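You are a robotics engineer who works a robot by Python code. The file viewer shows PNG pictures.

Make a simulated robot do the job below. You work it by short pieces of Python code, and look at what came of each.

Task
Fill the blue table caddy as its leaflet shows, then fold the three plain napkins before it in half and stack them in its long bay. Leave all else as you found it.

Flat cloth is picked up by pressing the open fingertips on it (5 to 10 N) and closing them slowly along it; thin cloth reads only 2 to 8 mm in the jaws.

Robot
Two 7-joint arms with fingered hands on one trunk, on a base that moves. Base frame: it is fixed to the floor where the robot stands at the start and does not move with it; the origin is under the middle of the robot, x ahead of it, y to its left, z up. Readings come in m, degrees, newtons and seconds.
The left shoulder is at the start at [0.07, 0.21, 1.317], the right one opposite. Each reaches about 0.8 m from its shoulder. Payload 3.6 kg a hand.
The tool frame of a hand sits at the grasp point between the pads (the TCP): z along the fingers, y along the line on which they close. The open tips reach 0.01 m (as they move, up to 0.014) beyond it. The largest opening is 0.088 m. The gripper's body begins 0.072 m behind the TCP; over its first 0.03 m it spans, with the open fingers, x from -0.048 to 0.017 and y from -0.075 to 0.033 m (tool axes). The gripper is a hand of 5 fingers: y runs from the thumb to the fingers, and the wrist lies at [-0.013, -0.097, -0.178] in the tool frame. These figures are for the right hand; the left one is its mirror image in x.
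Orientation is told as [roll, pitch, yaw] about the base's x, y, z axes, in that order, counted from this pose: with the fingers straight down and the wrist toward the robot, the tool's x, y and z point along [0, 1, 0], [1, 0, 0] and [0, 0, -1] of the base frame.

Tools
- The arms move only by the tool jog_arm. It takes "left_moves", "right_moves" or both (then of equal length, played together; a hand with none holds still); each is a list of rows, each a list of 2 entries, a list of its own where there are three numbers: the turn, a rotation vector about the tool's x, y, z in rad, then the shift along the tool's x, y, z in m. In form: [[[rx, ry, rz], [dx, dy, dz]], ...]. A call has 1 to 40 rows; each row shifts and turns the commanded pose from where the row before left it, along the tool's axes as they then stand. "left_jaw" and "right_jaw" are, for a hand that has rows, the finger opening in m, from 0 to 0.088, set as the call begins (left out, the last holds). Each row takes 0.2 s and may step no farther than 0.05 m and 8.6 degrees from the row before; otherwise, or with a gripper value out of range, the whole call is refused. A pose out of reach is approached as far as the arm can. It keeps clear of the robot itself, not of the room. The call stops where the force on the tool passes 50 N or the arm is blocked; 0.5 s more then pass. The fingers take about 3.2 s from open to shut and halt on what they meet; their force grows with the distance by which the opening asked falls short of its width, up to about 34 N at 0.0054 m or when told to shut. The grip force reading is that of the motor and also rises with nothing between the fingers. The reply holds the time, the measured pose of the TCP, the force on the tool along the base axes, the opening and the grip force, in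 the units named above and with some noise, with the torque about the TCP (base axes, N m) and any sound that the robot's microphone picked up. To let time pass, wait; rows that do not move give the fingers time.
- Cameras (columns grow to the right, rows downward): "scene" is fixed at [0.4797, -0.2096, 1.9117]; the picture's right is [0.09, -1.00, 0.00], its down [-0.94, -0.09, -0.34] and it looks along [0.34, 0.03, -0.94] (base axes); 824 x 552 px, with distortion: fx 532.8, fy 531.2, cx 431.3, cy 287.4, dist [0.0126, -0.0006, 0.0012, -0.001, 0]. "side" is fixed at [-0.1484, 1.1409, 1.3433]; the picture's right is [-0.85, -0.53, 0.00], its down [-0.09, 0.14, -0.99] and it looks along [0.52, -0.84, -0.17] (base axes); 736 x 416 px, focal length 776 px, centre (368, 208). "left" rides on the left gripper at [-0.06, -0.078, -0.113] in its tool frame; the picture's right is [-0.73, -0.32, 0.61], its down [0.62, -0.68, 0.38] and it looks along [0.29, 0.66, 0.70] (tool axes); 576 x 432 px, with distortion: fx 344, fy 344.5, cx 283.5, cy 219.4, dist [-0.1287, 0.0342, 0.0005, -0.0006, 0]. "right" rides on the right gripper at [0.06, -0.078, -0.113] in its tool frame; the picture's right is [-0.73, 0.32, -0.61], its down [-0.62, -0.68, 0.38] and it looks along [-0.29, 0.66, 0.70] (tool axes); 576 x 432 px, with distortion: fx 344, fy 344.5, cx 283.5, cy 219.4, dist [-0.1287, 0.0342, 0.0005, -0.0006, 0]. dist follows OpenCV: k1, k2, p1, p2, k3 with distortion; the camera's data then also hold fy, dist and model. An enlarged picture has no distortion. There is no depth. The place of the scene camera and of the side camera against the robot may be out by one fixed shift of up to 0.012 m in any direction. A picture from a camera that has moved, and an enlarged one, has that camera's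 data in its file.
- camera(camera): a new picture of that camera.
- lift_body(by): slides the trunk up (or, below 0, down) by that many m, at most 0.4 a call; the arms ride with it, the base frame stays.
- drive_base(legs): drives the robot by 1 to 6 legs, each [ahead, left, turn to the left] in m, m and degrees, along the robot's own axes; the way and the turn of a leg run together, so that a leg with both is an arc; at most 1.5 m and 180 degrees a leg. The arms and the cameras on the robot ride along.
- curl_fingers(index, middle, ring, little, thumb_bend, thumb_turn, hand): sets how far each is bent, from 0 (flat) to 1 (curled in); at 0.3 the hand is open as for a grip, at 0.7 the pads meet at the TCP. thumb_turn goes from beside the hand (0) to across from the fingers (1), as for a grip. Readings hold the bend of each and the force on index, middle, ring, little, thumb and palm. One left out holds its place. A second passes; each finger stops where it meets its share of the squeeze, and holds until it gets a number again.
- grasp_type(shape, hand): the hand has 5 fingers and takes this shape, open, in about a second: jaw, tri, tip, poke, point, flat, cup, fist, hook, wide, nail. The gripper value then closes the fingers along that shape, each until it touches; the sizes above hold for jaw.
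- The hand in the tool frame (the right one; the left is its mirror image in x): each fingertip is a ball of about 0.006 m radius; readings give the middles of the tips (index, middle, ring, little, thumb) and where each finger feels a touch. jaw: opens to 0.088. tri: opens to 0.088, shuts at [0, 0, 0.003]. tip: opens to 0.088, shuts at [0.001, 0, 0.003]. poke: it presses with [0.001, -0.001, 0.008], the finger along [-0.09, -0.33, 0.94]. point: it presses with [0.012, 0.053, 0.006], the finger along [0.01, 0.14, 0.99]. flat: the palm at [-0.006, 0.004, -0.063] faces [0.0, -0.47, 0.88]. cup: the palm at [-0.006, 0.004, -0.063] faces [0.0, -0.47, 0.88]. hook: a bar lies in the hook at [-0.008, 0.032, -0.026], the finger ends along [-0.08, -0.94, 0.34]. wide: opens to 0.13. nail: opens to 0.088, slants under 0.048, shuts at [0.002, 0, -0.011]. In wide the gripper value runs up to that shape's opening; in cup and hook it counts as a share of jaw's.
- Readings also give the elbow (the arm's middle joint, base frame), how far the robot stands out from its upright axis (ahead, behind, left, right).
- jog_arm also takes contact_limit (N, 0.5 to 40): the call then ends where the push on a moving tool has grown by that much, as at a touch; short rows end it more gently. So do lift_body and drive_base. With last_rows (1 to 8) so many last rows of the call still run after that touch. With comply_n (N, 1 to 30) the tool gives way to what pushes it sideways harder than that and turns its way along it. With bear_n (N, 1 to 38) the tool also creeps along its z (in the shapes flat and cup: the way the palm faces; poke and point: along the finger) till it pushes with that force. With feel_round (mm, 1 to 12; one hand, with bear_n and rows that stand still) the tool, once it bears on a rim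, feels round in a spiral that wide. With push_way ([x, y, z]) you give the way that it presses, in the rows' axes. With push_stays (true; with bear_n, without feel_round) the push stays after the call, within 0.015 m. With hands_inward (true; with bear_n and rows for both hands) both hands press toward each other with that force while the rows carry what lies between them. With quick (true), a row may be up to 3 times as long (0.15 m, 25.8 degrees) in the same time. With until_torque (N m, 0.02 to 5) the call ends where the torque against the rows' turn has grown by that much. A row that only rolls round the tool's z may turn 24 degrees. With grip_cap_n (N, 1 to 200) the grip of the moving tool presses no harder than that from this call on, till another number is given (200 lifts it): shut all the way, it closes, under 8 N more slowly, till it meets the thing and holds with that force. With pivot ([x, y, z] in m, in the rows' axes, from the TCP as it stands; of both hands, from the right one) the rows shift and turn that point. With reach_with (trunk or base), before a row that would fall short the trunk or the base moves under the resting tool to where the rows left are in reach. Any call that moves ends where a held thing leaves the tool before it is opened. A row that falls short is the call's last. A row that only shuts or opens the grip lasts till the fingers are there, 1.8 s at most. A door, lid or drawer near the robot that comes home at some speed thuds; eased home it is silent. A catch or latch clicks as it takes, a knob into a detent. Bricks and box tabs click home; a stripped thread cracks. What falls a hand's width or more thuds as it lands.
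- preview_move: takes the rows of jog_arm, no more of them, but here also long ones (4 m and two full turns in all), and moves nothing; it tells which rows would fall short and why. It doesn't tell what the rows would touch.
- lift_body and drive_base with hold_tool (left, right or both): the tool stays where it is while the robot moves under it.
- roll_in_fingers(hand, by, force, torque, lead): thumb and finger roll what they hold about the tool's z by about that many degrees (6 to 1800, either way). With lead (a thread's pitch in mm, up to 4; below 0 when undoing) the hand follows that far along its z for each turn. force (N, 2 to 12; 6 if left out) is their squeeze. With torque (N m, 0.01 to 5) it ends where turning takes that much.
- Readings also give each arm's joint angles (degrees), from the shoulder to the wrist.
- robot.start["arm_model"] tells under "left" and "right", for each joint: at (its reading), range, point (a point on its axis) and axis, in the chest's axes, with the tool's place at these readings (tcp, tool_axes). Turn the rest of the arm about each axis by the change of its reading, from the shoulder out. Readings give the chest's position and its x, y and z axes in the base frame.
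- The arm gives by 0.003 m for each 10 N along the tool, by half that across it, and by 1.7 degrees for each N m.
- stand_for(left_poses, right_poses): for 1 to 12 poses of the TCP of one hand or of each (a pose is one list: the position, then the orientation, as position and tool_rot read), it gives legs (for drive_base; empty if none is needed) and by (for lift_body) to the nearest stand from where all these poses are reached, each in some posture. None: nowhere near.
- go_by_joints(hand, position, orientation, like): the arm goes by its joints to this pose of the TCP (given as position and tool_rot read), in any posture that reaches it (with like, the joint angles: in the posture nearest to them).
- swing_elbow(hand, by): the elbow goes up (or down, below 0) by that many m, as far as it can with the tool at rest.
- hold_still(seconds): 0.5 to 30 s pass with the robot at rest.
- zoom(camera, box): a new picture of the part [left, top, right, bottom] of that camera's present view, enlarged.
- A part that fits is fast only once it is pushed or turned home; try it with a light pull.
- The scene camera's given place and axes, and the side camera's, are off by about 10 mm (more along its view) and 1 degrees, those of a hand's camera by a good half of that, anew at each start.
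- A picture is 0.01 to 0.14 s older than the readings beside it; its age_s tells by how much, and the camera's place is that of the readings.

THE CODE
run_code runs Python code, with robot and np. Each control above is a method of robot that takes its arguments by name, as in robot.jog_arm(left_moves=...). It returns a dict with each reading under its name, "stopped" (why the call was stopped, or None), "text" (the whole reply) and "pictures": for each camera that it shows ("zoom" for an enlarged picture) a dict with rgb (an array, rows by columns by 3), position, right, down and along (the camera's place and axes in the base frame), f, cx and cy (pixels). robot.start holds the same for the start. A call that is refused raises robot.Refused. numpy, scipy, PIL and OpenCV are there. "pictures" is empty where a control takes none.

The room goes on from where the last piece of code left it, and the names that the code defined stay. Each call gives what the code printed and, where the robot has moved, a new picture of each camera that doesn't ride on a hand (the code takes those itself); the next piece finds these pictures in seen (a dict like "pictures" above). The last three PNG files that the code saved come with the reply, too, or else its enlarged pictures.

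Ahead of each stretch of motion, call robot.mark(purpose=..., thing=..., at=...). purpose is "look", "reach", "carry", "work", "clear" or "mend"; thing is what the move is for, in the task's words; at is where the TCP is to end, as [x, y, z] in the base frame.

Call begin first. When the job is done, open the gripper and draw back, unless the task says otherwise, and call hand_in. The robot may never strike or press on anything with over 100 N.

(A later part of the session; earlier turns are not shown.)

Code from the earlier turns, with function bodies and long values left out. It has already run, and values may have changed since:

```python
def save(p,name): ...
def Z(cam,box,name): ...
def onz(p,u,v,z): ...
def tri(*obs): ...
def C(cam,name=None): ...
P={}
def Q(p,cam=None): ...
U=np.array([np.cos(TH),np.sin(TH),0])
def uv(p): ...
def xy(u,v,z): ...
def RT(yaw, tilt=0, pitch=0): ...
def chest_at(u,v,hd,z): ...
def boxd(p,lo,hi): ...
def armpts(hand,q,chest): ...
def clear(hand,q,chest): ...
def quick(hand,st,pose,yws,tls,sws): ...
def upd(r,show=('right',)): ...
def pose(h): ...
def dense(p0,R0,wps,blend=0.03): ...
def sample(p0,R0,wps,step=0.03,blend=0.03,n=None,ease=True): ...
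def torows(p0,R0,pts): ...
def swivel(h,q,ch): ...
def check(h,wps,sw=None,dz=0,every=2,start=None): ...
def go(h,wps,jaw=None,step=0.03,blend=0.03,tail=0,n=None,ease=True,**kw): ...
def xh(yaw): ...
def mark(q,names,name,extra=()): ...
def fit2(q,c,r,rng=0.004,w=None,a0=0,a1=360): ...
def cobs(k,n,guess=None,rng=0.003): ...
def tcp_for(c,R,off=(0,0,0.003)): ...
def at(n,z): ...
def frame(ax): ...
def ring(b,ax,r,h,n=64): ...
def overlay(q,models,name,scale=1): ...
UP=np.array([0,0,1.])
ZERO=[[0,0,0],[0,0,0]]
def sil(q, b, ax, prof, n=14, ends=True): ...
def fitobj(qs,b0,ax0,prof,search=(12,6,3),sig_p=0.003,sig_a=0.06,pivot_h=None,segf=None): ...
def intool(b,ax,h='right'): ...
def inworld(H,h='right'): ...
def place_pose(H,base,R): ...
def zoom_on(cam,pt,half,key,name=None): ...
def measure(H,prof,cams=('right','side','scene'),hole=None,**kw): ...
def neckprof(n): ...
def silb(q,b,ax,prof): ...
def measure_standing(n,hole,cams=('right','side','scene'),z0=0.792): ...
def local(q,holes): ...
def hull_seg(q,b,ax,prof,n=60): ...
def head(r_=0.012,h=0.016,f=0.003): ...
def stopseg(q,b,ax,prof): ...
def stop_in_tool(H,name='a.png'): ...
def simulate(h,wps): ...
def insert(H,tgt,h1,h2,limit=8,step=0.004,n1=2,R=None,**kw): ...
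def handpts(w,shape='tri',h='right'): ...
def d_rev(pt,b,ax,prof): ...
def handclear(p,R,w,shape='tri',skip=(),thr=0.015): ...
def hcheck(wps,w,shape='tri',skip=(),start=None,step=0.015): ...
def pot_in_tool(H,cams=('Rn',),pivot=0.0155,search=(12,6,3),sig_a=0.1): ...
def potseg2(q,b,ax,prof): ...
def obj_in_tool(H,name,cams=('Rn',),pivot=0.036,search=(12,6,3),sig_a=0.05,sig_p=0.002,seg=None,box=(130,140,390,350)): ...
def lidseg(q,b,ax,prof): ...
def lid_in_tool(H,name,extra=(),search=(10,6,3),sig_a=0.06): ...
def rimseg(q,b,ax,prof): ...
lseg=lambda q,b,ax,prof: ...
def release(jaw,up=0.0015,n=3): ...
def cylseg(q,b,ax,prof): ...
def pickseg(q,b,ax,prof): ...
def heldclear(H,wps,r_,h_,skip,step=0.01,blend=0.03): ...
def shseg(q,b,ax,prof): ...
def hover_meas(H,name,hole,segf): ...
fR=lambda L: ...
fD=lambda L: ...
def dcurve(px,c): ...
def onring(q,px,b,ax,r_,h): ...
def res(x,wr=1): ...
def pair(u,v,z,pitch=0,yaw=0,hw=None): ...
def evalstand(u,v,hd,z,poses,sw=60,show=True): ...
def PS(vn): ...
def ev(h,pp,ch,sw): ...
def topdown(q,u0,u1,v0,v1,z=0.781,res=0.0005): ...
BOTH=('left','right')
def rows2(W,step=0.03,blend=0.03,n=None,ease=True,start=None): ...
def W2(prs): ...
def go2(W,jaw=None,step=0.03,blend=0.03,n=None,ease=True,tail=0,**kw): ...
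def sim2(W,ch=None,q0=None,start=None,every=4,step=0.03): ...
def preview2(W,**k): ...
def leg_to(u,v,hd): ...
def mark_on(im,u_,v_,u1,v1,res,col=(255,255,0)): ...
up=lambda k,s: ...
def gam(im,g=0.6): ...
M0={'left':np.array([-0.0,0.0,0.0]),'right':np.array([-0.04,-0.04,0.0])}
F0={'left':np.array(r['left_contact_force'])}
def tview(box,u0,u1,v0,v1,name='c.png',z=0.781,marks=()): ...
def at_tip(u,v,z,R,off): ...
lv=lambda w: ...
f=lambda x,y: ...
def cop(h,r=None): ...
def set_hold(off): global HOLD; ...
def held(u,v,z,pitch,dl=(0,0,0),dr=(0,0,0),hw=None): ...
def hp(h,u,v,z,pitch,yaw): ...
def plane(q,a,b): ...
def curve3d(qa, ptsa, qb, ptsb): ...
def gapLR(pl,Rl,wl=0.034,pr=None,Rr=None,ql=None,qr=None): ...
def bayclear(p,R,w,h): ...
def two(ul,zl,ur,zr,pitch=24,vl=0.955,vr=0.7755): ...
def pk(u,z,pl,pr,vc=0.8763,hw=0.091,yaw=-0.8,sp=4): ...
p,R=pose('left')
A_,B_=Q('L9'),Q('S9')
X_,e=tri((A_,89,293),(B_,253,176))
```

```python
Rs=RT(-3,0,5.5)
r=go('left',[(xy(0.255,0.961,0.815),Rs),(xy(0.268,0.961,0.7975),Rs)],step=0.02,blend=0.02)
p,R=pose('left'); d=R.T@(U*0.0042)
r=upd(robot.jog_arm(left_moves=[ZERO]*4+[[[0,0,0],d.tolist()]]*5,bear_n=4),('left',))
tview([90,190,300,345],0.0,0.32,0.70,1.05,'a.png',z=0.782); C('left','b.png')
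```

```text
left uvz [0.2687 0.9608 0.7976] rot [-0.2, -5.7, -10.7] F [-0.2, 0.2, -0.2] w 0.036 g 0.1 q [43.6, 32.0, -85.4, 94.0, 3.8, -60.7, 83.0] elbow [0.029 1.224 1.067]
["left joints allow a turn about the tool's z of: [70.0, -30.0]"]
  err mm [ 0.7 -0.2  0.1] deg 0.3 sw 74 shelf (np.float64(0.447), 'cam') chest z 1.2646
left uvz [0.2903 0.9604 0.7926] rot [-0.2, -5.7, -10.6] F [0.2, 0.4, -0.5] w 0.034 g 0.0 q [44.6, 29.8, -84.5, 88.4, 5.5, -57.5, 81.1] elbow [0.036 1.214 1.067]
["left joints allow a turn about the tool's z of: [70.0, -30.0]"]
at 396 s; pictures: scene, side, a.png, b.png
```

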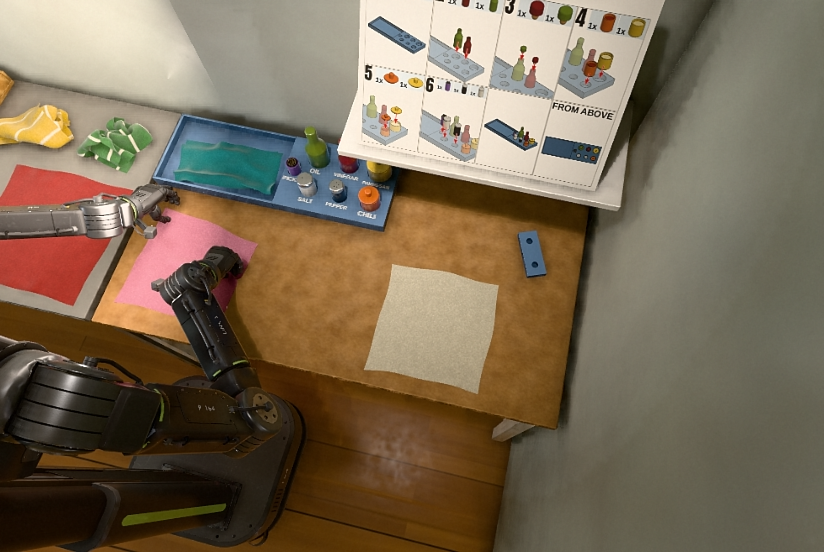

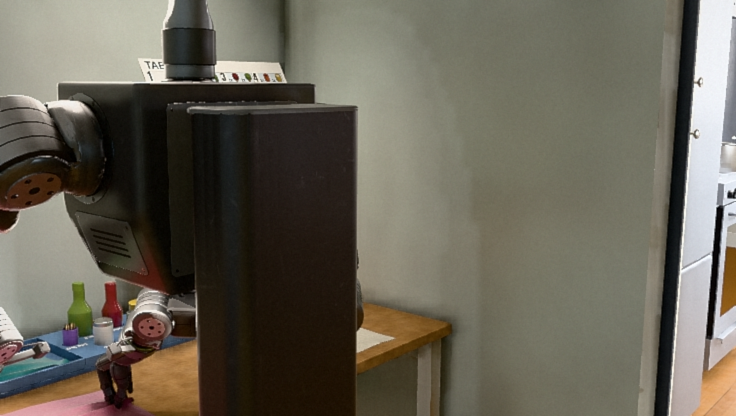

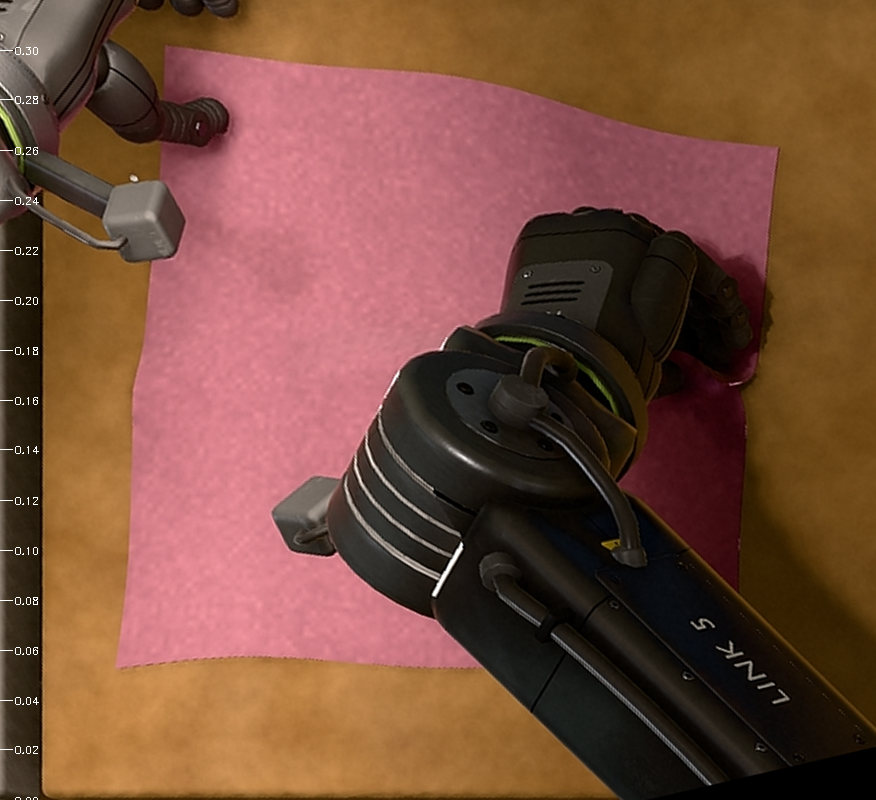

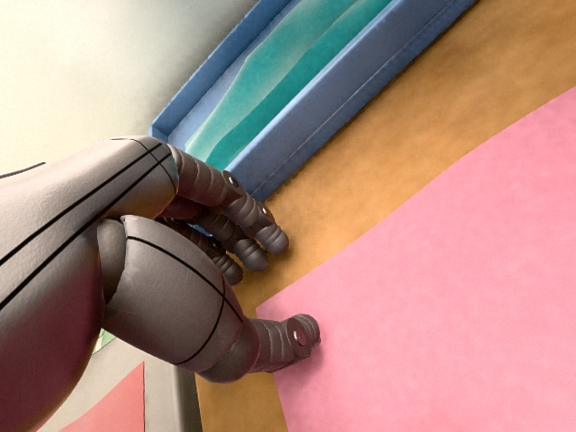

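```python
Rp=RT(-5,0,0.4)
r=go('left',[(xy(0.283,0.960,0.806),RT(-3,0,5)),(xy(0.19,0.958,0.806),Rp),(xy(0.177,0.958,0.796),Rp)],jaw=0.042,step=0.018,blend=0.012,tail=2)
F0['left']=np.array(r['left_contact_force']); M0['left']=np.array(r['left_moment'])
r=upd(robot.jog_arm(left_moves=[ZERO]*7,bear_n=8),('left',)); cop('left')
p,R=pose('left'); print([np.round(uv(p+R@np.array(t)),4).tolist() for t in r['left_fingertips']])
tview([90,190,300,345],0.0,0.32,0.70,1.05,'a.png',z=0.782); C('left','b.png')
```

```text
left uvz [0.177  0.9576 0.7962] rot [0.0, -0.3, -12.7] F [0.8, 0.0, 0.0] w 0.0415 g 0.0 q [38.2, 36.8, -87.6, 108.9, 2.6, -69.6, 84.0] elbow [0.002 1.248 1.059]
["left joints allow a turn about the tool's z of: [80.0, -10.0]"]
  err mm [-0.  -0.4  0.2] deg 0.1 sw 70 shelf (np.float64(0.48), 'cam') chest z 1.2646
left uvz [0.1772 0.9582 0.7904] rot [0.0, -0.2, -12.7] F [-0.2, 0.7, 8.3] w 0.042 g 0.1 q [37.7, 36.5, -87.4, 107.6, 2.3, -68.7, 84.0] elbow [0.    1.246 1.057]
["left joints allow a turn about the tool's z of: [80.0, -10.0]"]
left F tool [ 0.5 -1.1 -8.3] M tool [-0.052  0.043 -0.05 ] cop y mm raw 7 no-side-force -12
[[0.203, 0.9493, 0.7875], [0.2045, 0.9652, 0.7875], [0.2062, 0.9786, 0.791], [0.209, 0.9917, 0.8009], [0.1491, 0.9608, 0.7877]]
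at 400 s; pictures: scene, side, a.png, b.png
```

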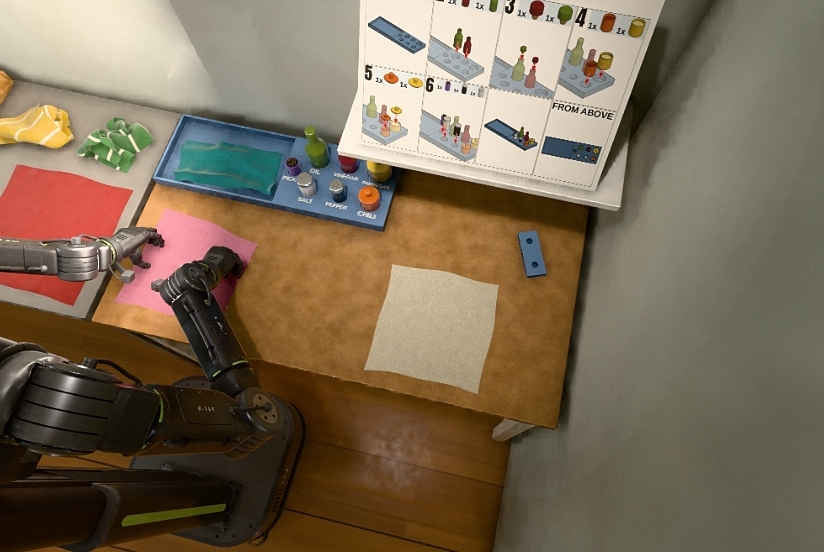

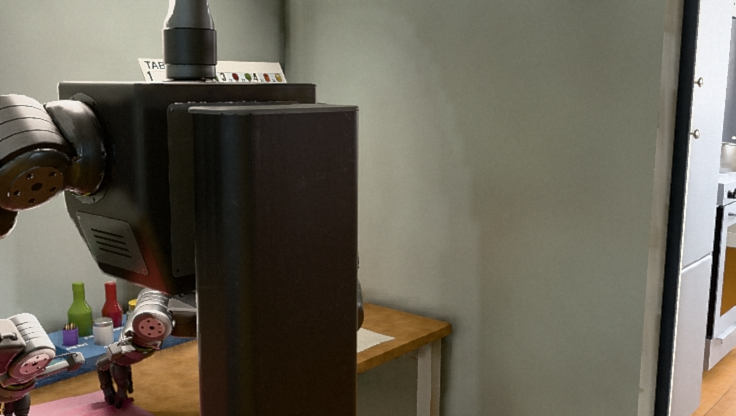

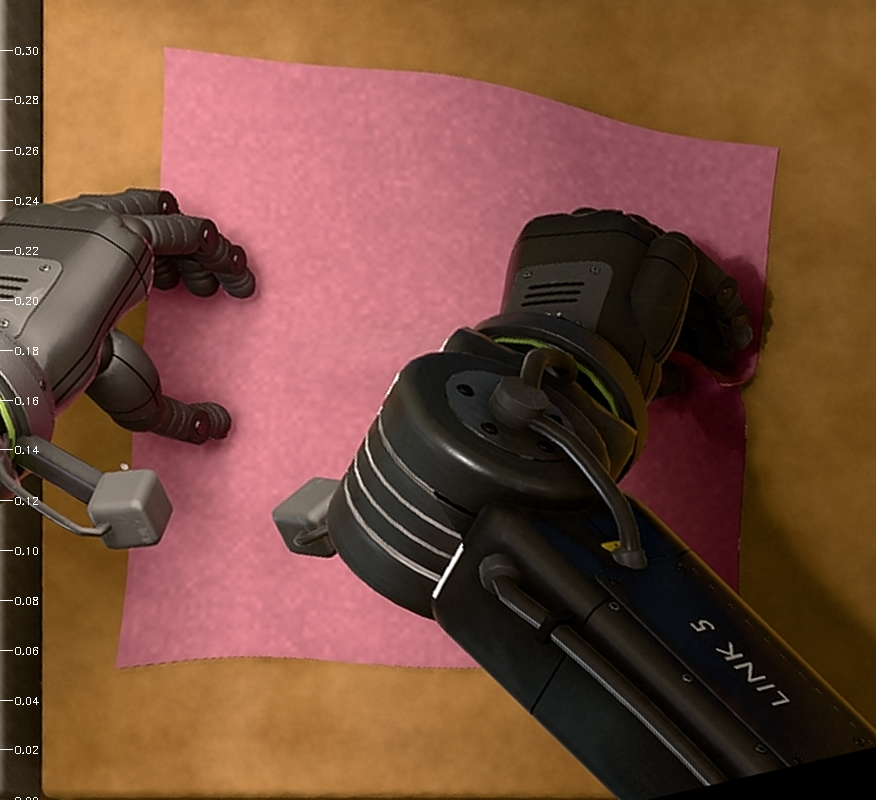

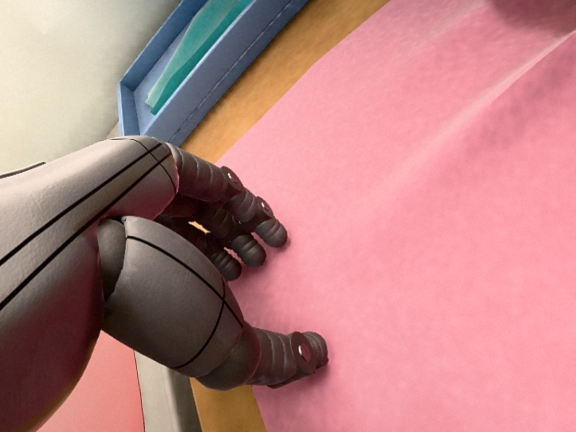

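```python
robot.mark(purpose='work',thing='pink napkin',at=xy(0.196,0.956,0.79).tolist())
rows=[[[-np.radians(0.2) if i<2 else 0,0,0],[0,0.0024,0]] for i in range(8)]+[ZERO]*3
r=upd(robot.jog_arm(left_moves=rows,left_jaw=0.0,bear_n=8,grip_cap_n=15),('left',))
print(r['left_fingertips'])
tview([90,190,300,345],0.0,0.32,0.70,1.05,'a.png',z=0.782); C('left','b.png'); Z('left',[200,210,400,360],'c.png')
```

```text
left uvz [0.1952 0.9562 0.7899] rot [0.0, -0.6, -12.7] F [-3.5, 1.3, 9.5] w 0.0085 g 15.3 q [38.8, 35.2, -86.4, 104.4, 3.7, -66.9, 82.5] elbow [0.007 1.24  1.057]
["left joints allow a turn about the tool's z of: [70.0, -20.0]"]
[[-0.0041, -0.0062, 0.0003], [0.011, 0.0102, 0.0017], [0.0227, -0.001, 0.001], [0.0353, 0.0019, -0.0093], [0.0005, -0.0177, 0.0012]]
at 403 s; pictures: scene, side, a.png, b.png, c.png
```

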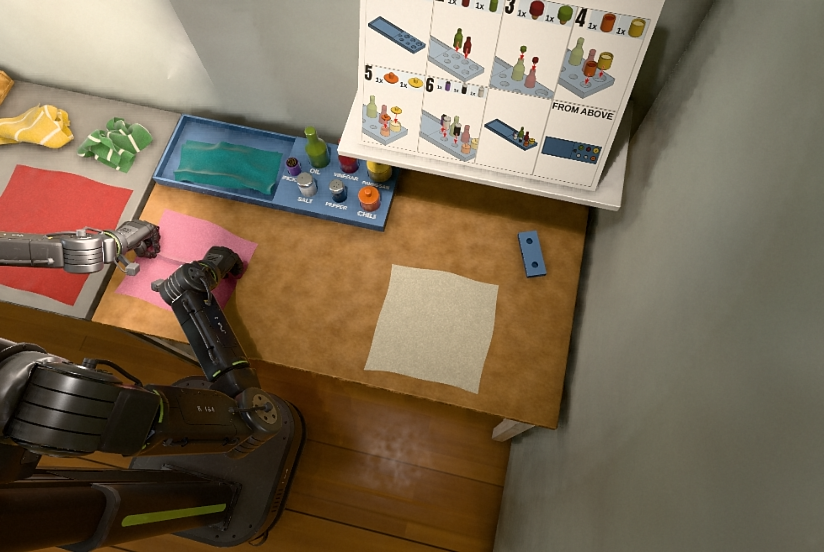

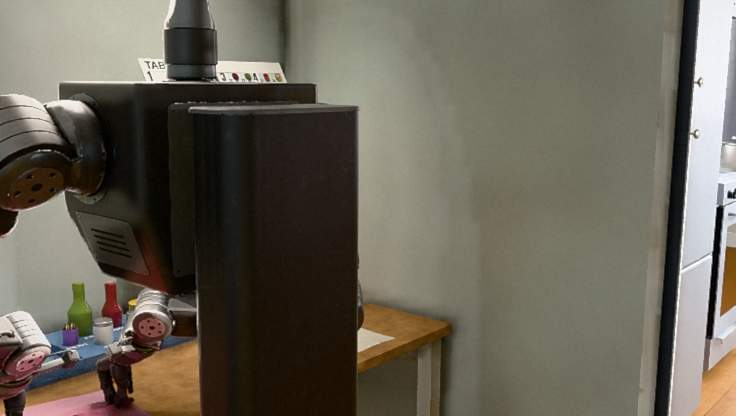

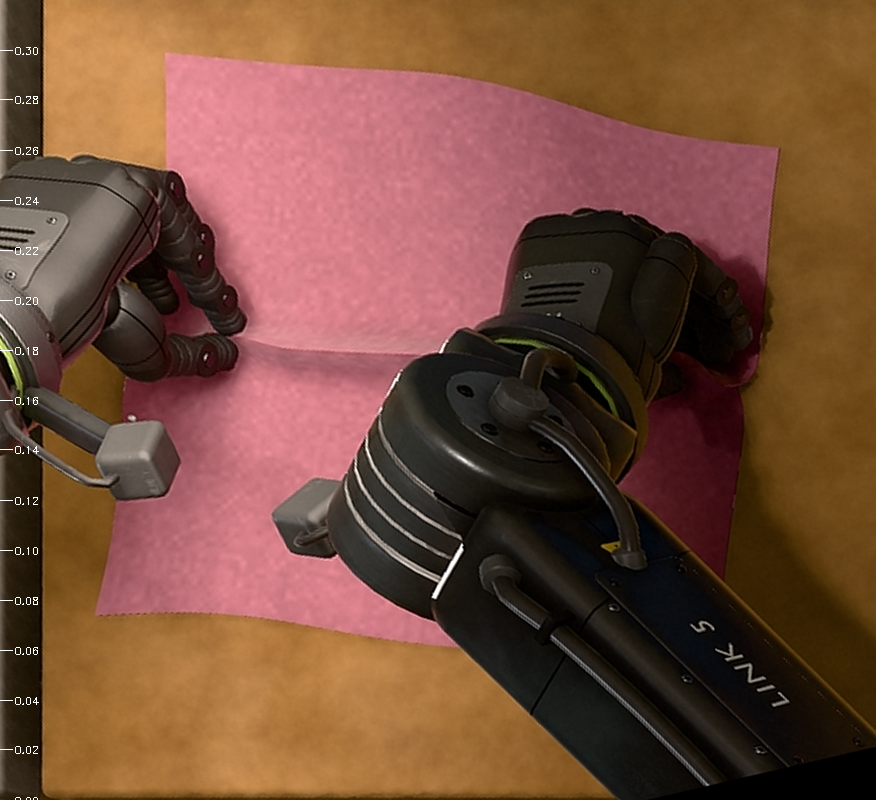

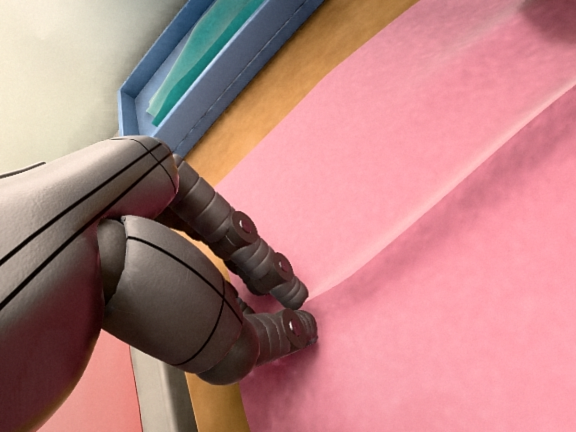

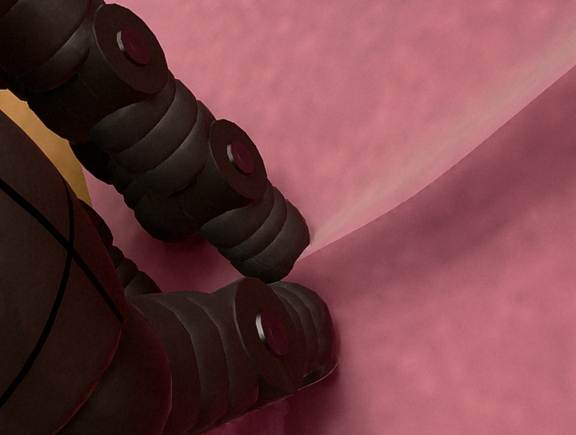

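```python
robot.mark(purpose='carry',thing='pink napkin',at=xy(0.403,0.778,0.822).tolist())
rowsL=[];rowsR=[]
dz=[0.001,0.001,0.001,0.002,0.003,0.005,0.007,0.007,0.004]
R_l,R_r=pose('left')[1],pose('right')[1]
r=upd(robot.jog_arm(left_moves=[[[0,0,0],(R_l.T@(UP*d)).tolist()] for d in dz],right_moves=[[[0,0,0],(R_r.T@(UP*d)).tolist()] for d in dz]),BOTH)
for h in BOTH: print(h,r[h+'_fingertips'])
tview([90,190,300,345],0.0,0.32,0.70,1.05,'a.png',z=0.782); C('left','b.png'); C('right','c.png')
```

```text
left uvz [0.1963 0.9563 0.818 ] rot [0.1, -0.7, -12.7] F [-0.2, -1.2, -0.9] w 0.0008 g 15.0 q [40.1, 36.8, -84.9, 109.7, 6.0, -70.9, 80.9] elbow [0.009 1.248 1.065]
right uvz [0.1765 0.7814 0.82  ] rot [0.3, -0.9, -2.8] F [0.7, 0.7, 0.2] w 0.0008 g 15.0 q [4.0, 25.4, -42.3, 113.7, -4.1, -69.8, 44.4] elbow [-0.132  0.555  0.981]
["left joints allow a turn about the tool's z of: [70.0, -10.0]", "right joints allow a turn about the tool's z of: [40.0, -240.0]"]
left [[-0.0052, -0.0018, 0.0018], [0.0087, 0.0026, 0.0015], [0.0228, -0.0019, 0.0008], [0.036, 0.0002, -0.0097], [0.0013, -0.0104, 0.0011]]
right [[0.0042, -0.0013, 0.0018], [-0.0092, 0.0028, 0.0018], [-0.0229, -0.0018, 0.0003], [-0.0346, 0.0001, -0.0097], [-0.0002, -0.0088, 0.0014]]
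at 406 s; pictures: scene, side, a.png, b.png, c.png
```

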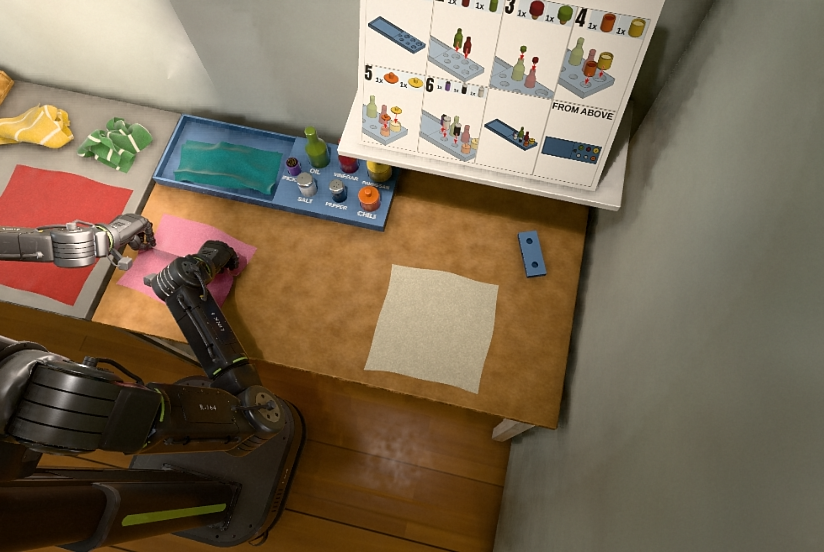

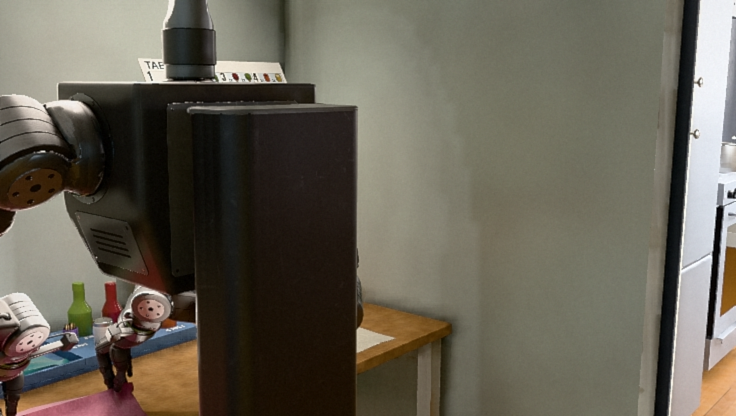

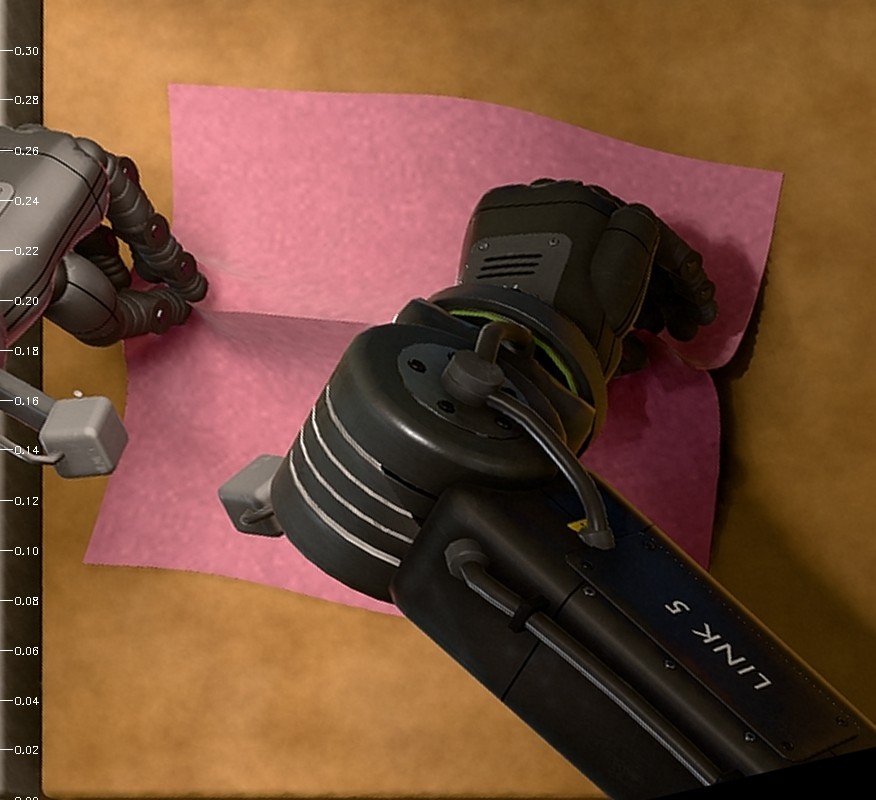

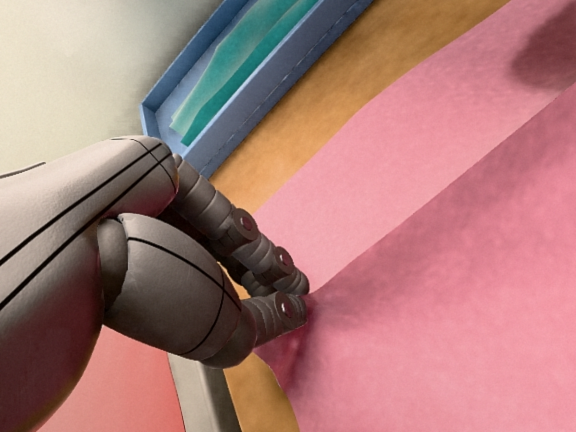

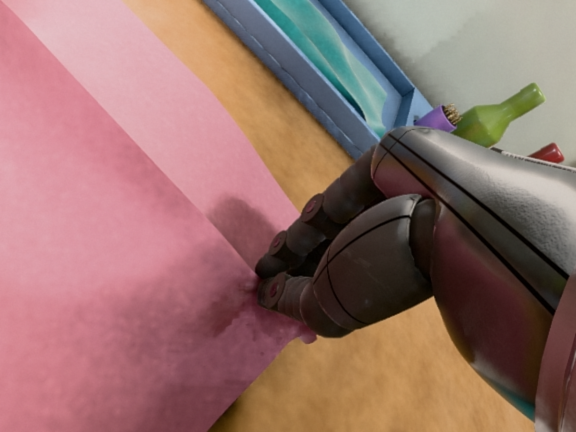

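```python
def tw(ul,zl,ur,zr,pitch,vl=0.960,vr=0.787,yl=-4,yr=5):
    return dict(left=(xy(ul,vl,zl),RT(yl,0,pitch)),right=(xy(ur,vr,zr),RT(yr,0,pitch)))
W=W2([tw(0.196,0.865,0.181,0.865,9,vl=0.956,vr=0.783),tw(0.200,0.918,0.192,0.918,18,vl=0.957,vr=0.784),tw(0.26,0.945,0.258,0.945,19),tw(0.42,0.946,0.42,0.946,21),tw(0.495,0.942,0.495,0.942,23)])
sim2(W,step=0.02,every=2); preview2(W,step=0.02)
```

```text
0 | l [0.2, 0.96, 0.82] e0.000 [40, 37, -85, 110, 5, -72, 81] sw70 wall0.38 sh0.46 | r [0.18, 0.78, 0.83] e0.000 [4, 26, -42, 114, -4, -70, 45] sw31 wall0.40 sh0.32 gap0.023
 2 | l [0.2, 0.96, 0.86] e0.000 [40, 39, -84, 117, -1, -76, 83] sw69 wall0.39 sh0.46 | r [0.18, 0.78, 0.86] e0.000 [3, 27, -42, 120, -9, -70, 46] sw31 wall0.41 sh0.32 gap0.022
 4 | l [0.2, 0.96, 0.89] e0.000 [41, 40, -84, 123, -6, -80, 85] sw68 wall0.40 sh0.46 | r [0.19, 0.78, 0.9] e0.000 [2, 27, -42, 126, -13, -70, 46] sw30 wall0.41 sh0.32 gap0.022
 6 | l [0.21, 0.96, 0.92] e0.000 [42, 41, -82, 125, -8, -81, 83] sw68 wall0.39 sh0.45 | r [0.21, 0.78, 0.92] e0.000 [5, 27, -41, 126, -13, -70, 46] sw31 wall0.40 sh0.30 gap0.022
 8 | l [0.25, 0.96, 0.94] e0.000 [46, 40, -80, 122, -3, -78, 81] sw70 wall0.36 sh0.43 | r [0.24, 0.79, 0.94] e0.000 [11, 25, -40, 122, -9, -71, 43] sw32 wall0.36 sh0.28 gap0.022
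10 | l [0.28, 0.96, 0.95] e0.000 [48, 39, -78, 115, 0, -74, 79] sw71 wall0.32 sh0.41 | r [0.28, 0.79, 0.95] e0.000 [17, 23, -39, 116, -6, -69, 42] sw33 wall0.33 sh0.26 gap0.022
12 | l [0.32, 0.96, 0.95] e0.000 [51, 36, -77, 108, 3, -69, 77] sw71 wall0.28 sh0.40 | r [0.32, 0.79, 0.95] e0.000 [22, 21, -38, 108, -4, -65, 40] sw33 wall0.29 sh0.24 gap0.022
14 | l [0.36, 0.96, 0.95] e0.000 [53, 33, -76, 99, 5, -63, 75] sw72 wall0.25 sh0.39 | r [0.36, 0.79, 0.95] e0.000 [27, 18, -38, 99, -2, -61, 39] sw34 wall0.25 sh0.23 gap0.022
16 | l [0.4, 0.96, 0.95] e0.000 [56, 30, -76, 90, 7, -58, 73] sw72 wall0.21 sh0.38 | r [0.4, 0.79, 0.95] e0.000 [32, 16, -38, 89, 0, -57, 37] sw34 wall0.21 sh0.21 gap0.023
18 | l [0.44, 0.96, 0.95] e0.000 [58, 26, -76, 79, 8, -52, 71] sw72 wall0.17 sh0.38 | r [0.44, 0.79, 0.95] e0.000 [38, 13, -38, 78, 1, -51, 36] sw34 wall0.17 sh0.20 gap0.023
20 | l [0.48, 0.96, 0.94] e0.000 [61, 21, -76, 66, 10, -44, 69] sw72 wall0.14 sh0.38 | r [0.48, 0.79, 0.94] e0.000 [44, 9, -38, 65, 2, -44, 35] sw34 wall0.14 sh0.19 gap0.023
22 | l [0.49, 0.96, 0.94] e0.000 [62, 17, -76, 58, 10, -40, 67] sw72 wall0.12 sh0.38 | r [0.5, 0.79, 0.94] e0.000 [47, 7, -39, 57, 2, -39, 34] sw34 wall0.12 sh0.18 gap0.023
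every row is in reach
left fingertips at the last pose, as now bent (base frame): [[1.211, 0.423, 0.94], [1.218, 0.435, 0.943], [1.216, 0.45, 0.941], [1.217, 0.463, 0.952], [1.205, 0.43, 0.938]]
right fingertips at the last pose, as now bent (base frame): [[1.191, 0.261, 0.94], [1.194, 0.247, 0.942], [1.188, 0.234, 0.942], [1.185, 0.222, 0.952], [1.183, 0.256, 0.937]]
at 406 s; pictures: scene, side
```

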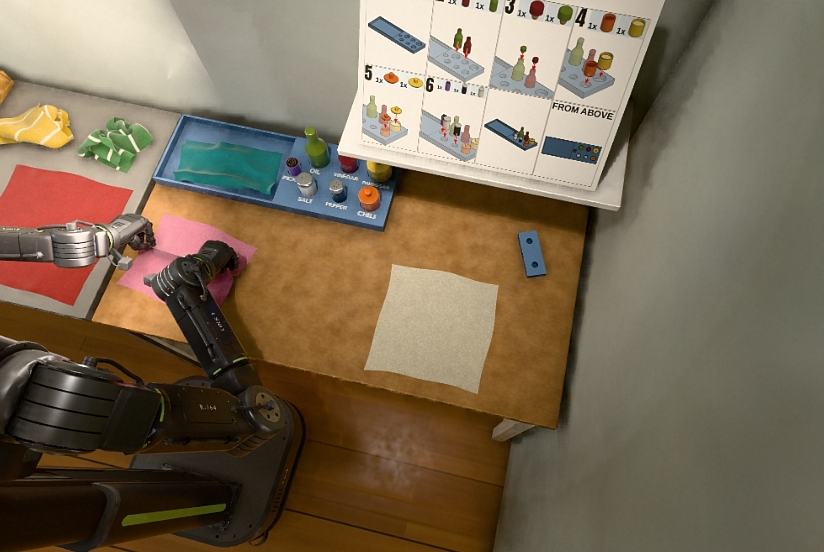

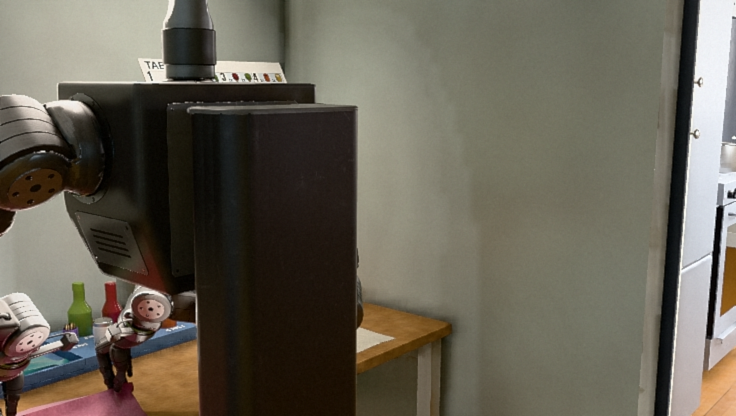

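```python
W=W2([tw(0.198,0.865,0.184,0.865,12,vl=0.956,vr=0.783),tw(0.206,0.912,0.199,0.912,21,vl=0.957,vr=0.784),tw(0.235,0.936,0.233,0.936,22,vl=0.958,vr=0.785)])
r=go2(W,step=0.014,blend=0.03)
P['L4']=C('left','a.png'); P['R4']=C('right','b.png'); P['D4']=Z('side',[0,315,180,416],'c.png'); P['S4']=robot.zoom(camera='scene',box=[110,150,290,270])['pictures']['zoom']
```

```text
left uvz [0.2352 0.9579 0.9358] rot [-0.1, -22.0, -11.7] F [-0.5, -0.6, -1.8] w 0.0008 g 15.3 q [44.0, 41.0, -82.6, 123.9, -10.0, -79.1, 84.3] elbow [0.015 1.267 1.088]
right uvz [0.2328 0.7846 0.9363] rot [0.2, -22.0, -2.7] F [-0.1, 1.6, -0.1] w 0.0005 g 14.9 q [7.4, 26.0, -40.0, 124.5, -14.5, -67.2, 45.7] elbow [-0.116  0.551  0.986]
["left joints allow a turn about the tool's z of: [90.0, 0.0]", "right joints allow a turn about the tool's z of: [40.0, -300.0]"]
   left err mm [ 0.2 -0.1 -0.2] deg 0.1 sw 70
   right err mm [-0.2 -0.4  0.3] deg 0.2 sw 31
   chest [-0.2359  0.8811  1.2651]
at 409 s; pictures: scene, side, a.png, b.png, c.png
```

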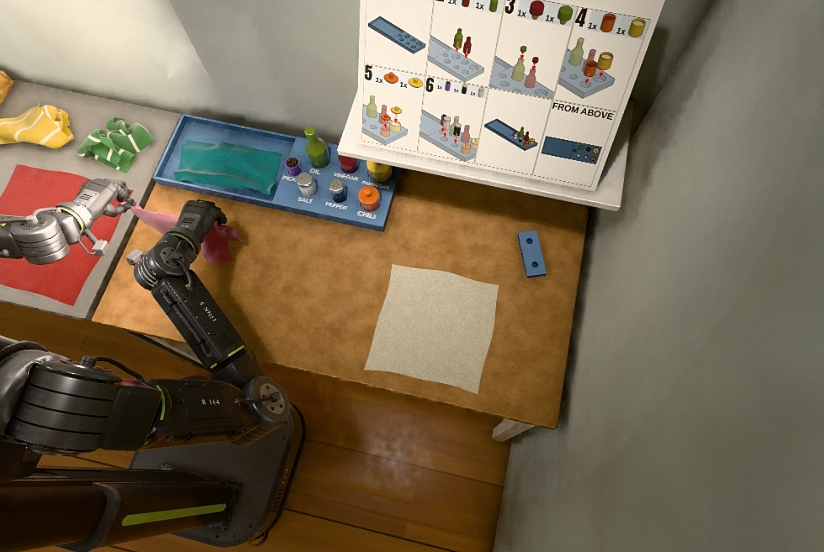

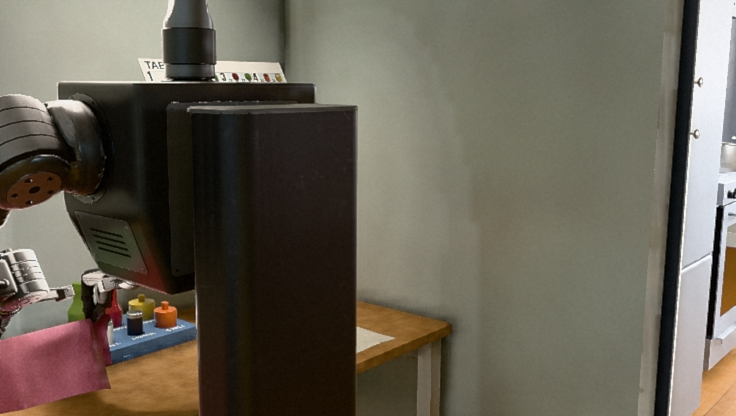

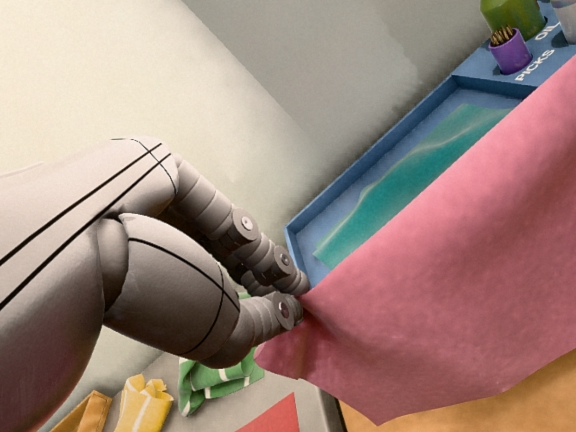

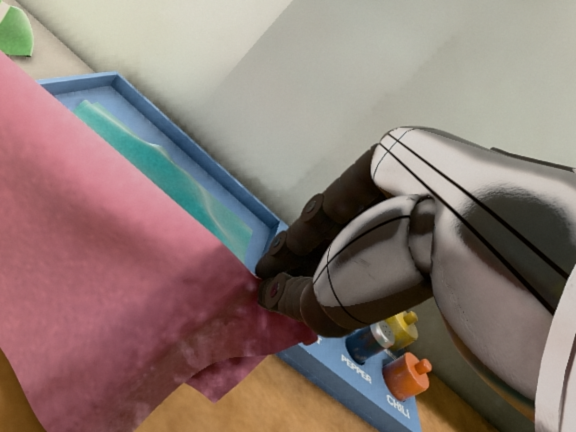

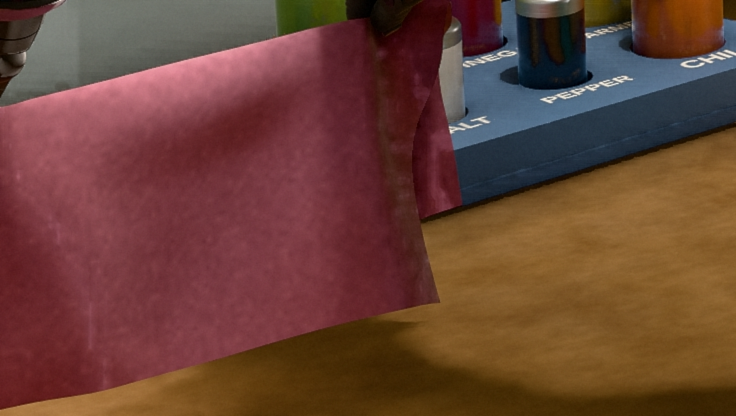

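```python
save(P['S4'],'a.png'); P['S41']=Z('scene',[190,215,262,263],'b.png')
D_,R_=Q('D4'),Q('R4')
X_,e=tri((D_,461,205),(R_,215,402)); print('far R',uv(X_),e)
```

```text
far R [0.2362 0.7451 0.8345] [0.0004315099626531246, 0.00043150996265290726]
at 411 s; pictures: a.png, b.png
```

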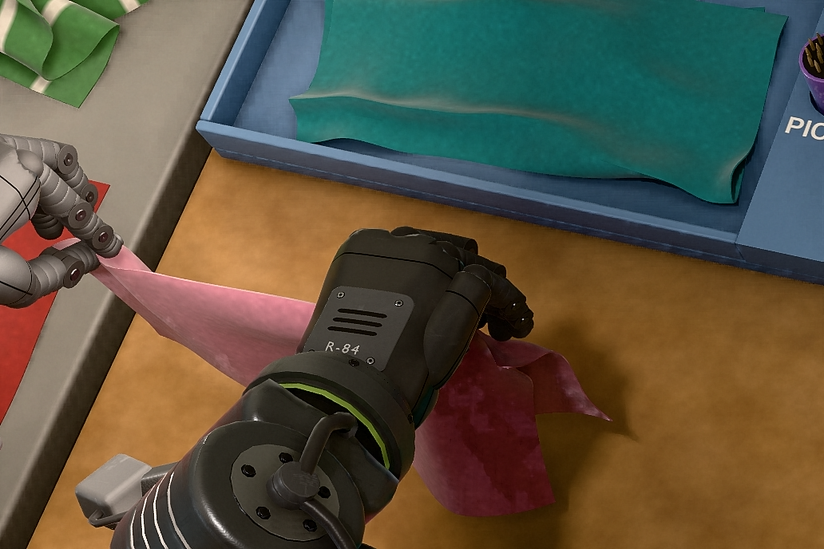

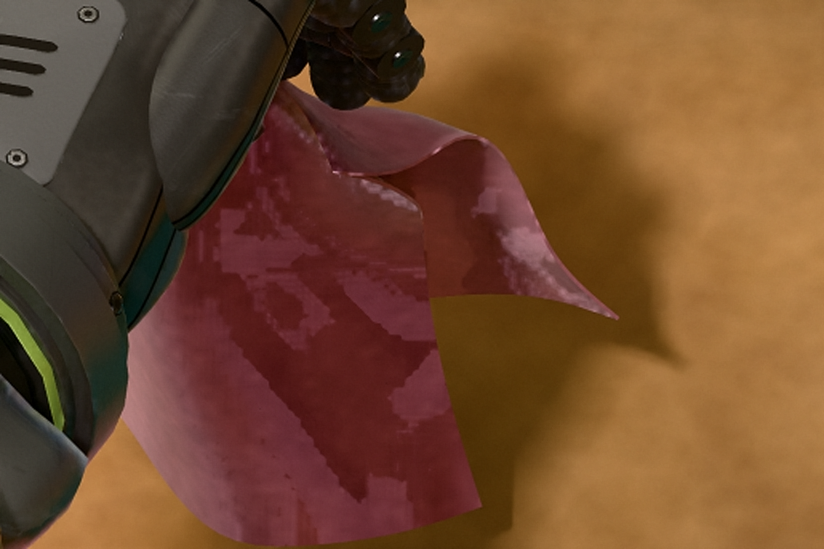

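```python
S_=Q('S41')
X_,e=tri((D_,440,302),(S_,481,507)); print('near R',uv(X_),e)
X_,e=tri((D_,461,205),(S_,619,319)); print('far R',uv(X_),e)
X_,e=tri((R_,307,345),(S_,333,172)); print('crease end R',uv(X_),e)
X_,e=tri((Q('L4'),380,425),(Q('S4'),166,337)); print('near L',uv(X_),e)
X_,e=tri((Q('L4'),255,360),(Q('S4'),48,243)); print('crease end L',uv(X_),e)
Z('left',[230,290,419,432],'a.png'); Z('scene',[110,190,170,230],'b.png')
```

```text
near R [0.2047 0.7742 0.8056] [0.0028514195819750957, 0.0028514195819749687]
far R [0.237  0.7453 0.8343] [0.00021047813856027393, 0.00021047813856029315]
crease end R [0.2173 0.7591 0.9295] [0.0018238747685630715, 0.001823874768563194]
near L [0.2443 0.9988 0.8011] [2.9817598387722242e-05, 2.981759838767174e-05]
crease end L [0.2373 0.9962 0.9142] [0.001691723862140657, 0.0016917238621408498]
at 411 s; pictures: a.png, b.png
```

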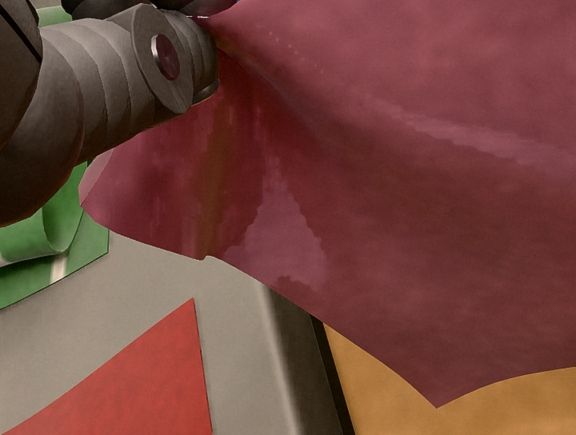

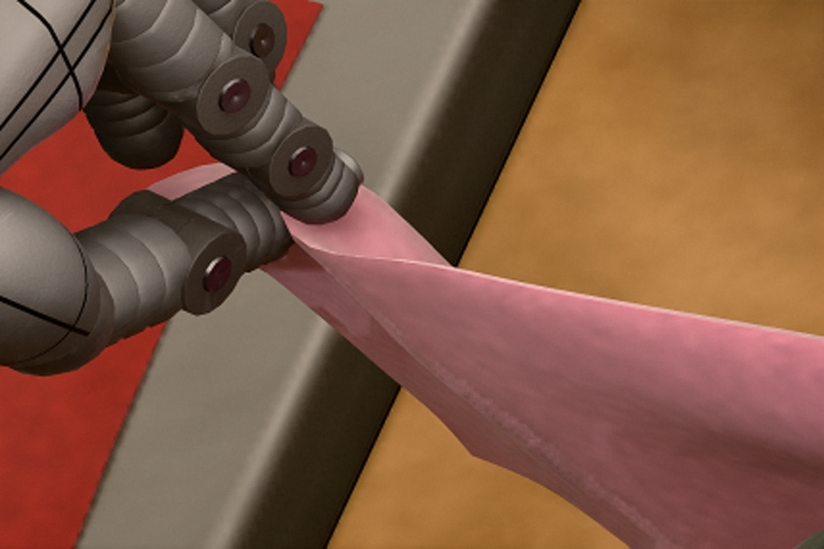

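```python
for pt,u_ in ((12,0.505),(5,0.505),(0,0.50)):
    print('pitch',pt)
    W=W2([tw(0.30,0.915,0.30,0.915,18),tw(0.37,0.875,0.37,0.875,14),tw(0.45,0.852,0.45,0.852,pt+3),tw(u_,0.818,u_,0.818,pt)])
    sim2(W,step=0.02,every=6); preview2(W,step=0.02)
    print([max(uv(W[h][-1][0]+W[h][-1][1]@a)[0]+r_ for n,a,r_ in handpts(0.025,'jaw',h)) for h in BOTH],[bayclear(*W[h][-1],0.025,h) for h in BOTH])
```

```text
pitch 12
 0 | l [0.24, 0.96, 0.93] e0.000 [45, 40, -82, 122, -9, -78, 84] sw70 wall0.37 sh0.44 | r [0.24, 0.78, 0.93] e0.000 [8, 26, -40, 123, -13, -67, 45] sw32 wall0.37 sh0.28 gap0.024
 6 | l [0.34, 0.96, 0.89] e0.000 [51, 32, -80, 95, 5, -60, 78] sw73 wall0.26 sh0.40 | r [0.34, 0.79, 0.89] e0.000 [24, 18, -40, 94, -2, -58, 40] sw34 wall0.26 sh0.24 gap0.021
12 | l [0.45, 0.96, 0.85] e0.000 [57, 15, -81, 52, 13, -37, 69] sw75 wall0.14 sh0.40 | r [0.45, 0.79, 0.85] e0.000 [42, 6, -41, 51, 3, -37, 35] sw35 wall0.14 sh0.21 gap0.021
16 | l [0.51, 0.96, 0.82] e0.027 [64, -6, -140, 8, 94, -12, 48] sw-44 wall0.11 sh0.42 | r [0.51, 0.79, 0.82] e0.030 [64, -6, -138, 7, 101, -11, 36] sw-46 wall0.12 sh0.20 gap0.040
left hand would fall short: row 16, 17 (row 16: the arm is stretched; short by 0.014 m and 1.0 degrees; the last pose is in reach with the trunk moved by -0.05 m; with reach_with the robot looks for a place from which the rows are in reach)
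right hand would fall short: row 15, 16, 17 (row 15: the arm is stretched; short by 0.004 m and 0.0 degrees; the last pose is in reach with the trunk moved by -0.1 m; with reach_with the robot looks for a place from which the rows are in reach)
left fingertips at the last pose, as now bent (base frame): [[1.221, 0.422, 0.816], [1.229, 0.435, 0.818], [1.227, 0.45, 0.817], [1.229, 0.462, 0.828], [1.216, 0.431, 0.816]]
right fingertips at the last pose, as now bent (base frame): [[1.2, 0.26, 0.817], [1.204, 0.246, 0.817], [1.199, 0.232, 0.819], [1.197, 0.22, 0.829], [1.192, 0.254, 0.815]]
[np.float64(0.5404654572820309), np.float64(0.5408126460746234)] [(0.0101, 'ring', 'far'), (0.0098, 'ring', 'far')]
pitch 5
 0 | l [0.24, 0.96, 0.93] e0.000 [45, 40, -82, 122, -9, -78, 84] sw70 wall0.37 sh0.44 | r [0.24, 0.78, 0.93] e0.000 [8, 26, -40, 123, -13, -67, 45] sw32 wall0.37 sh0.28 gap0.024
 6 | l [0.34, 0.96, 0.89] e0.000 [51, 32, -80, 95, 5, -60, 78] sw73 wall0.26 sh0.40 | r [0.34, 0.79, 0.89] e0.000 [24, 18, -40, 94, -2, -58, 40] sw34 wall0.26 sh0.24 gap0.021
12 | l [0.45, 0.96, 0.85] e0.000 [60, 12, -82, 47, 28, -38, 57] sw77 wall0.13 sh0.40 | r [0.45, 0.79, 0.85] e0.000 [47, 4, -41, 45, 12, -42, 29] sw35 wall0.13 sh0.20 gap0.019
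16 | l [0.51, 0.96, 0.82] e0.054 [63, -5, -125, 6, 102, -21, 24] sw-59 wall0.12 sh0.43 | r [0.51, 0.79, 0.82] e0.041 [70, -2, -138, 20, 97, -16, 42] sw134 wall0.11 sh0.18 gap0.057
left hand would fall short: row 15, 16, 17 (row 15: the arm is stretched; short by 0.01 m and 0.0 degrees; the last pose is in reach with the trunk moved by -0.1 m; with reach_with the robot looks for a place from which the rows are in reach)
right hand would fall short: row 15, 16, 17 (row 15: the arm is stretched; short by 0.014 m and 1.0 degrees; the last pose is in reach with the trunk moved by -0.1 m; with reach_with the robot looks for a place from which the rows are in reach)
left fingertips at the last pose, as now bent (base frame): [[1.221, 0.422, 0.816], [1.229, 0.435, 0.818], [1.226, 0.45, 0.817], [1.23, 0.462, 0.829], [1.215, 0.431, 0.817]]
right fingertips at the last pose, as now bent (base frame): [[1.2, 0.26, 0.817], [1.203, 0.246, 0.817], [1.199, 0.232, 0.819], [1.198, 0.22, 0.829], [1.192, 0.254, 0.816]]
[np.float64(0.5445482539231815), np.float64(0.5448898382772113)] [(0.0093, 'ring', 'far'), (0.0089, 'ring', 'far')]
pitch 0
 0 | l [0.24, 0.96, 0.93] e0.000 [45, 40, -82, 122, -9, -78, 84] sw70 wall0.37 sh0.44 | r [0.24, 0.78, 0.93] e0.000 [8, 26, -40, 123, -13, -67, 45] sw32 wall0.37 sh0.28 gap0.024
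 6 | l [0.34, 0.96, 0.89] e0.000 [51, 32, -80, 95, 5, -61, 78] sw73 wall0.26 sh0.40 | r [0.34, 0.79, 0.89] e0.000 [24, 18, -40, 95, -2, -59, 40] sw34 wall0.26 sh0.24 gap0.021
12 | l [0.45, 0.96, 0.85] e0.000 [62, 11, -81, 44, 37, -41, 50] sw77 wall0.12 sh0.39 | r [0.45, 0.79, 0.85] e0.000 [49, 3, -41, 42, 16, -45, 25] sw35 wall0.12 sh0.20 gap0.018
16 | l [0.5, 0.96, 0.82] e0.049 [71, 0, -133, 23, 97, -22, 40] sw130 wall0.11 sh0.42 | r [0.5, 0.79, 0.82] e0.045 [66, -4, -123, 10, 104, -24, 19] sw-61 wall0.11 sh0.19 gap0.053
left hand would fall short: row 15, 16, 17 (row 15: the arm is stretched; short by 0.015 m and 1.0 degrees; the last pose is in reach with the trunk moved by -0.1 m; with reach_with the robot looks for a place from which the rows are in reach)
right hand would fall short: row 15, 16, 17 (row 15: the arm is stretched; short by 0.019 m and 1.0 degrees; the last pose is in reach with the trunk moved by -0.15 m; with reach_with the robot looks for a place from which the rows are in reach)
left fingertips at the last pose, as now bent (base frame): [[1.216, 0.423, 0.817], [1.224, 0.436, 0.818], [1.221, 0.45, 0.818], [1.226, 0.463, 0.829], [1.21, 0.431, 0.818]]
right fingertips at the last pose, as now bent (base frame): [[1.195, 0.261, 0.817], [1.198, 0.247, 0.817], [1.194, 0.233, 0.819], [1.194, 0.221, 0.829], [1.187, 0.255, 0.817]]
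[np.float64(0.5421938918638273), np.float64(0.542531844561274)] [(0.0125, 'ring', 'far'), (0.0122, 'ring', 'far')]
at 411 s; pictures: scene, side
```

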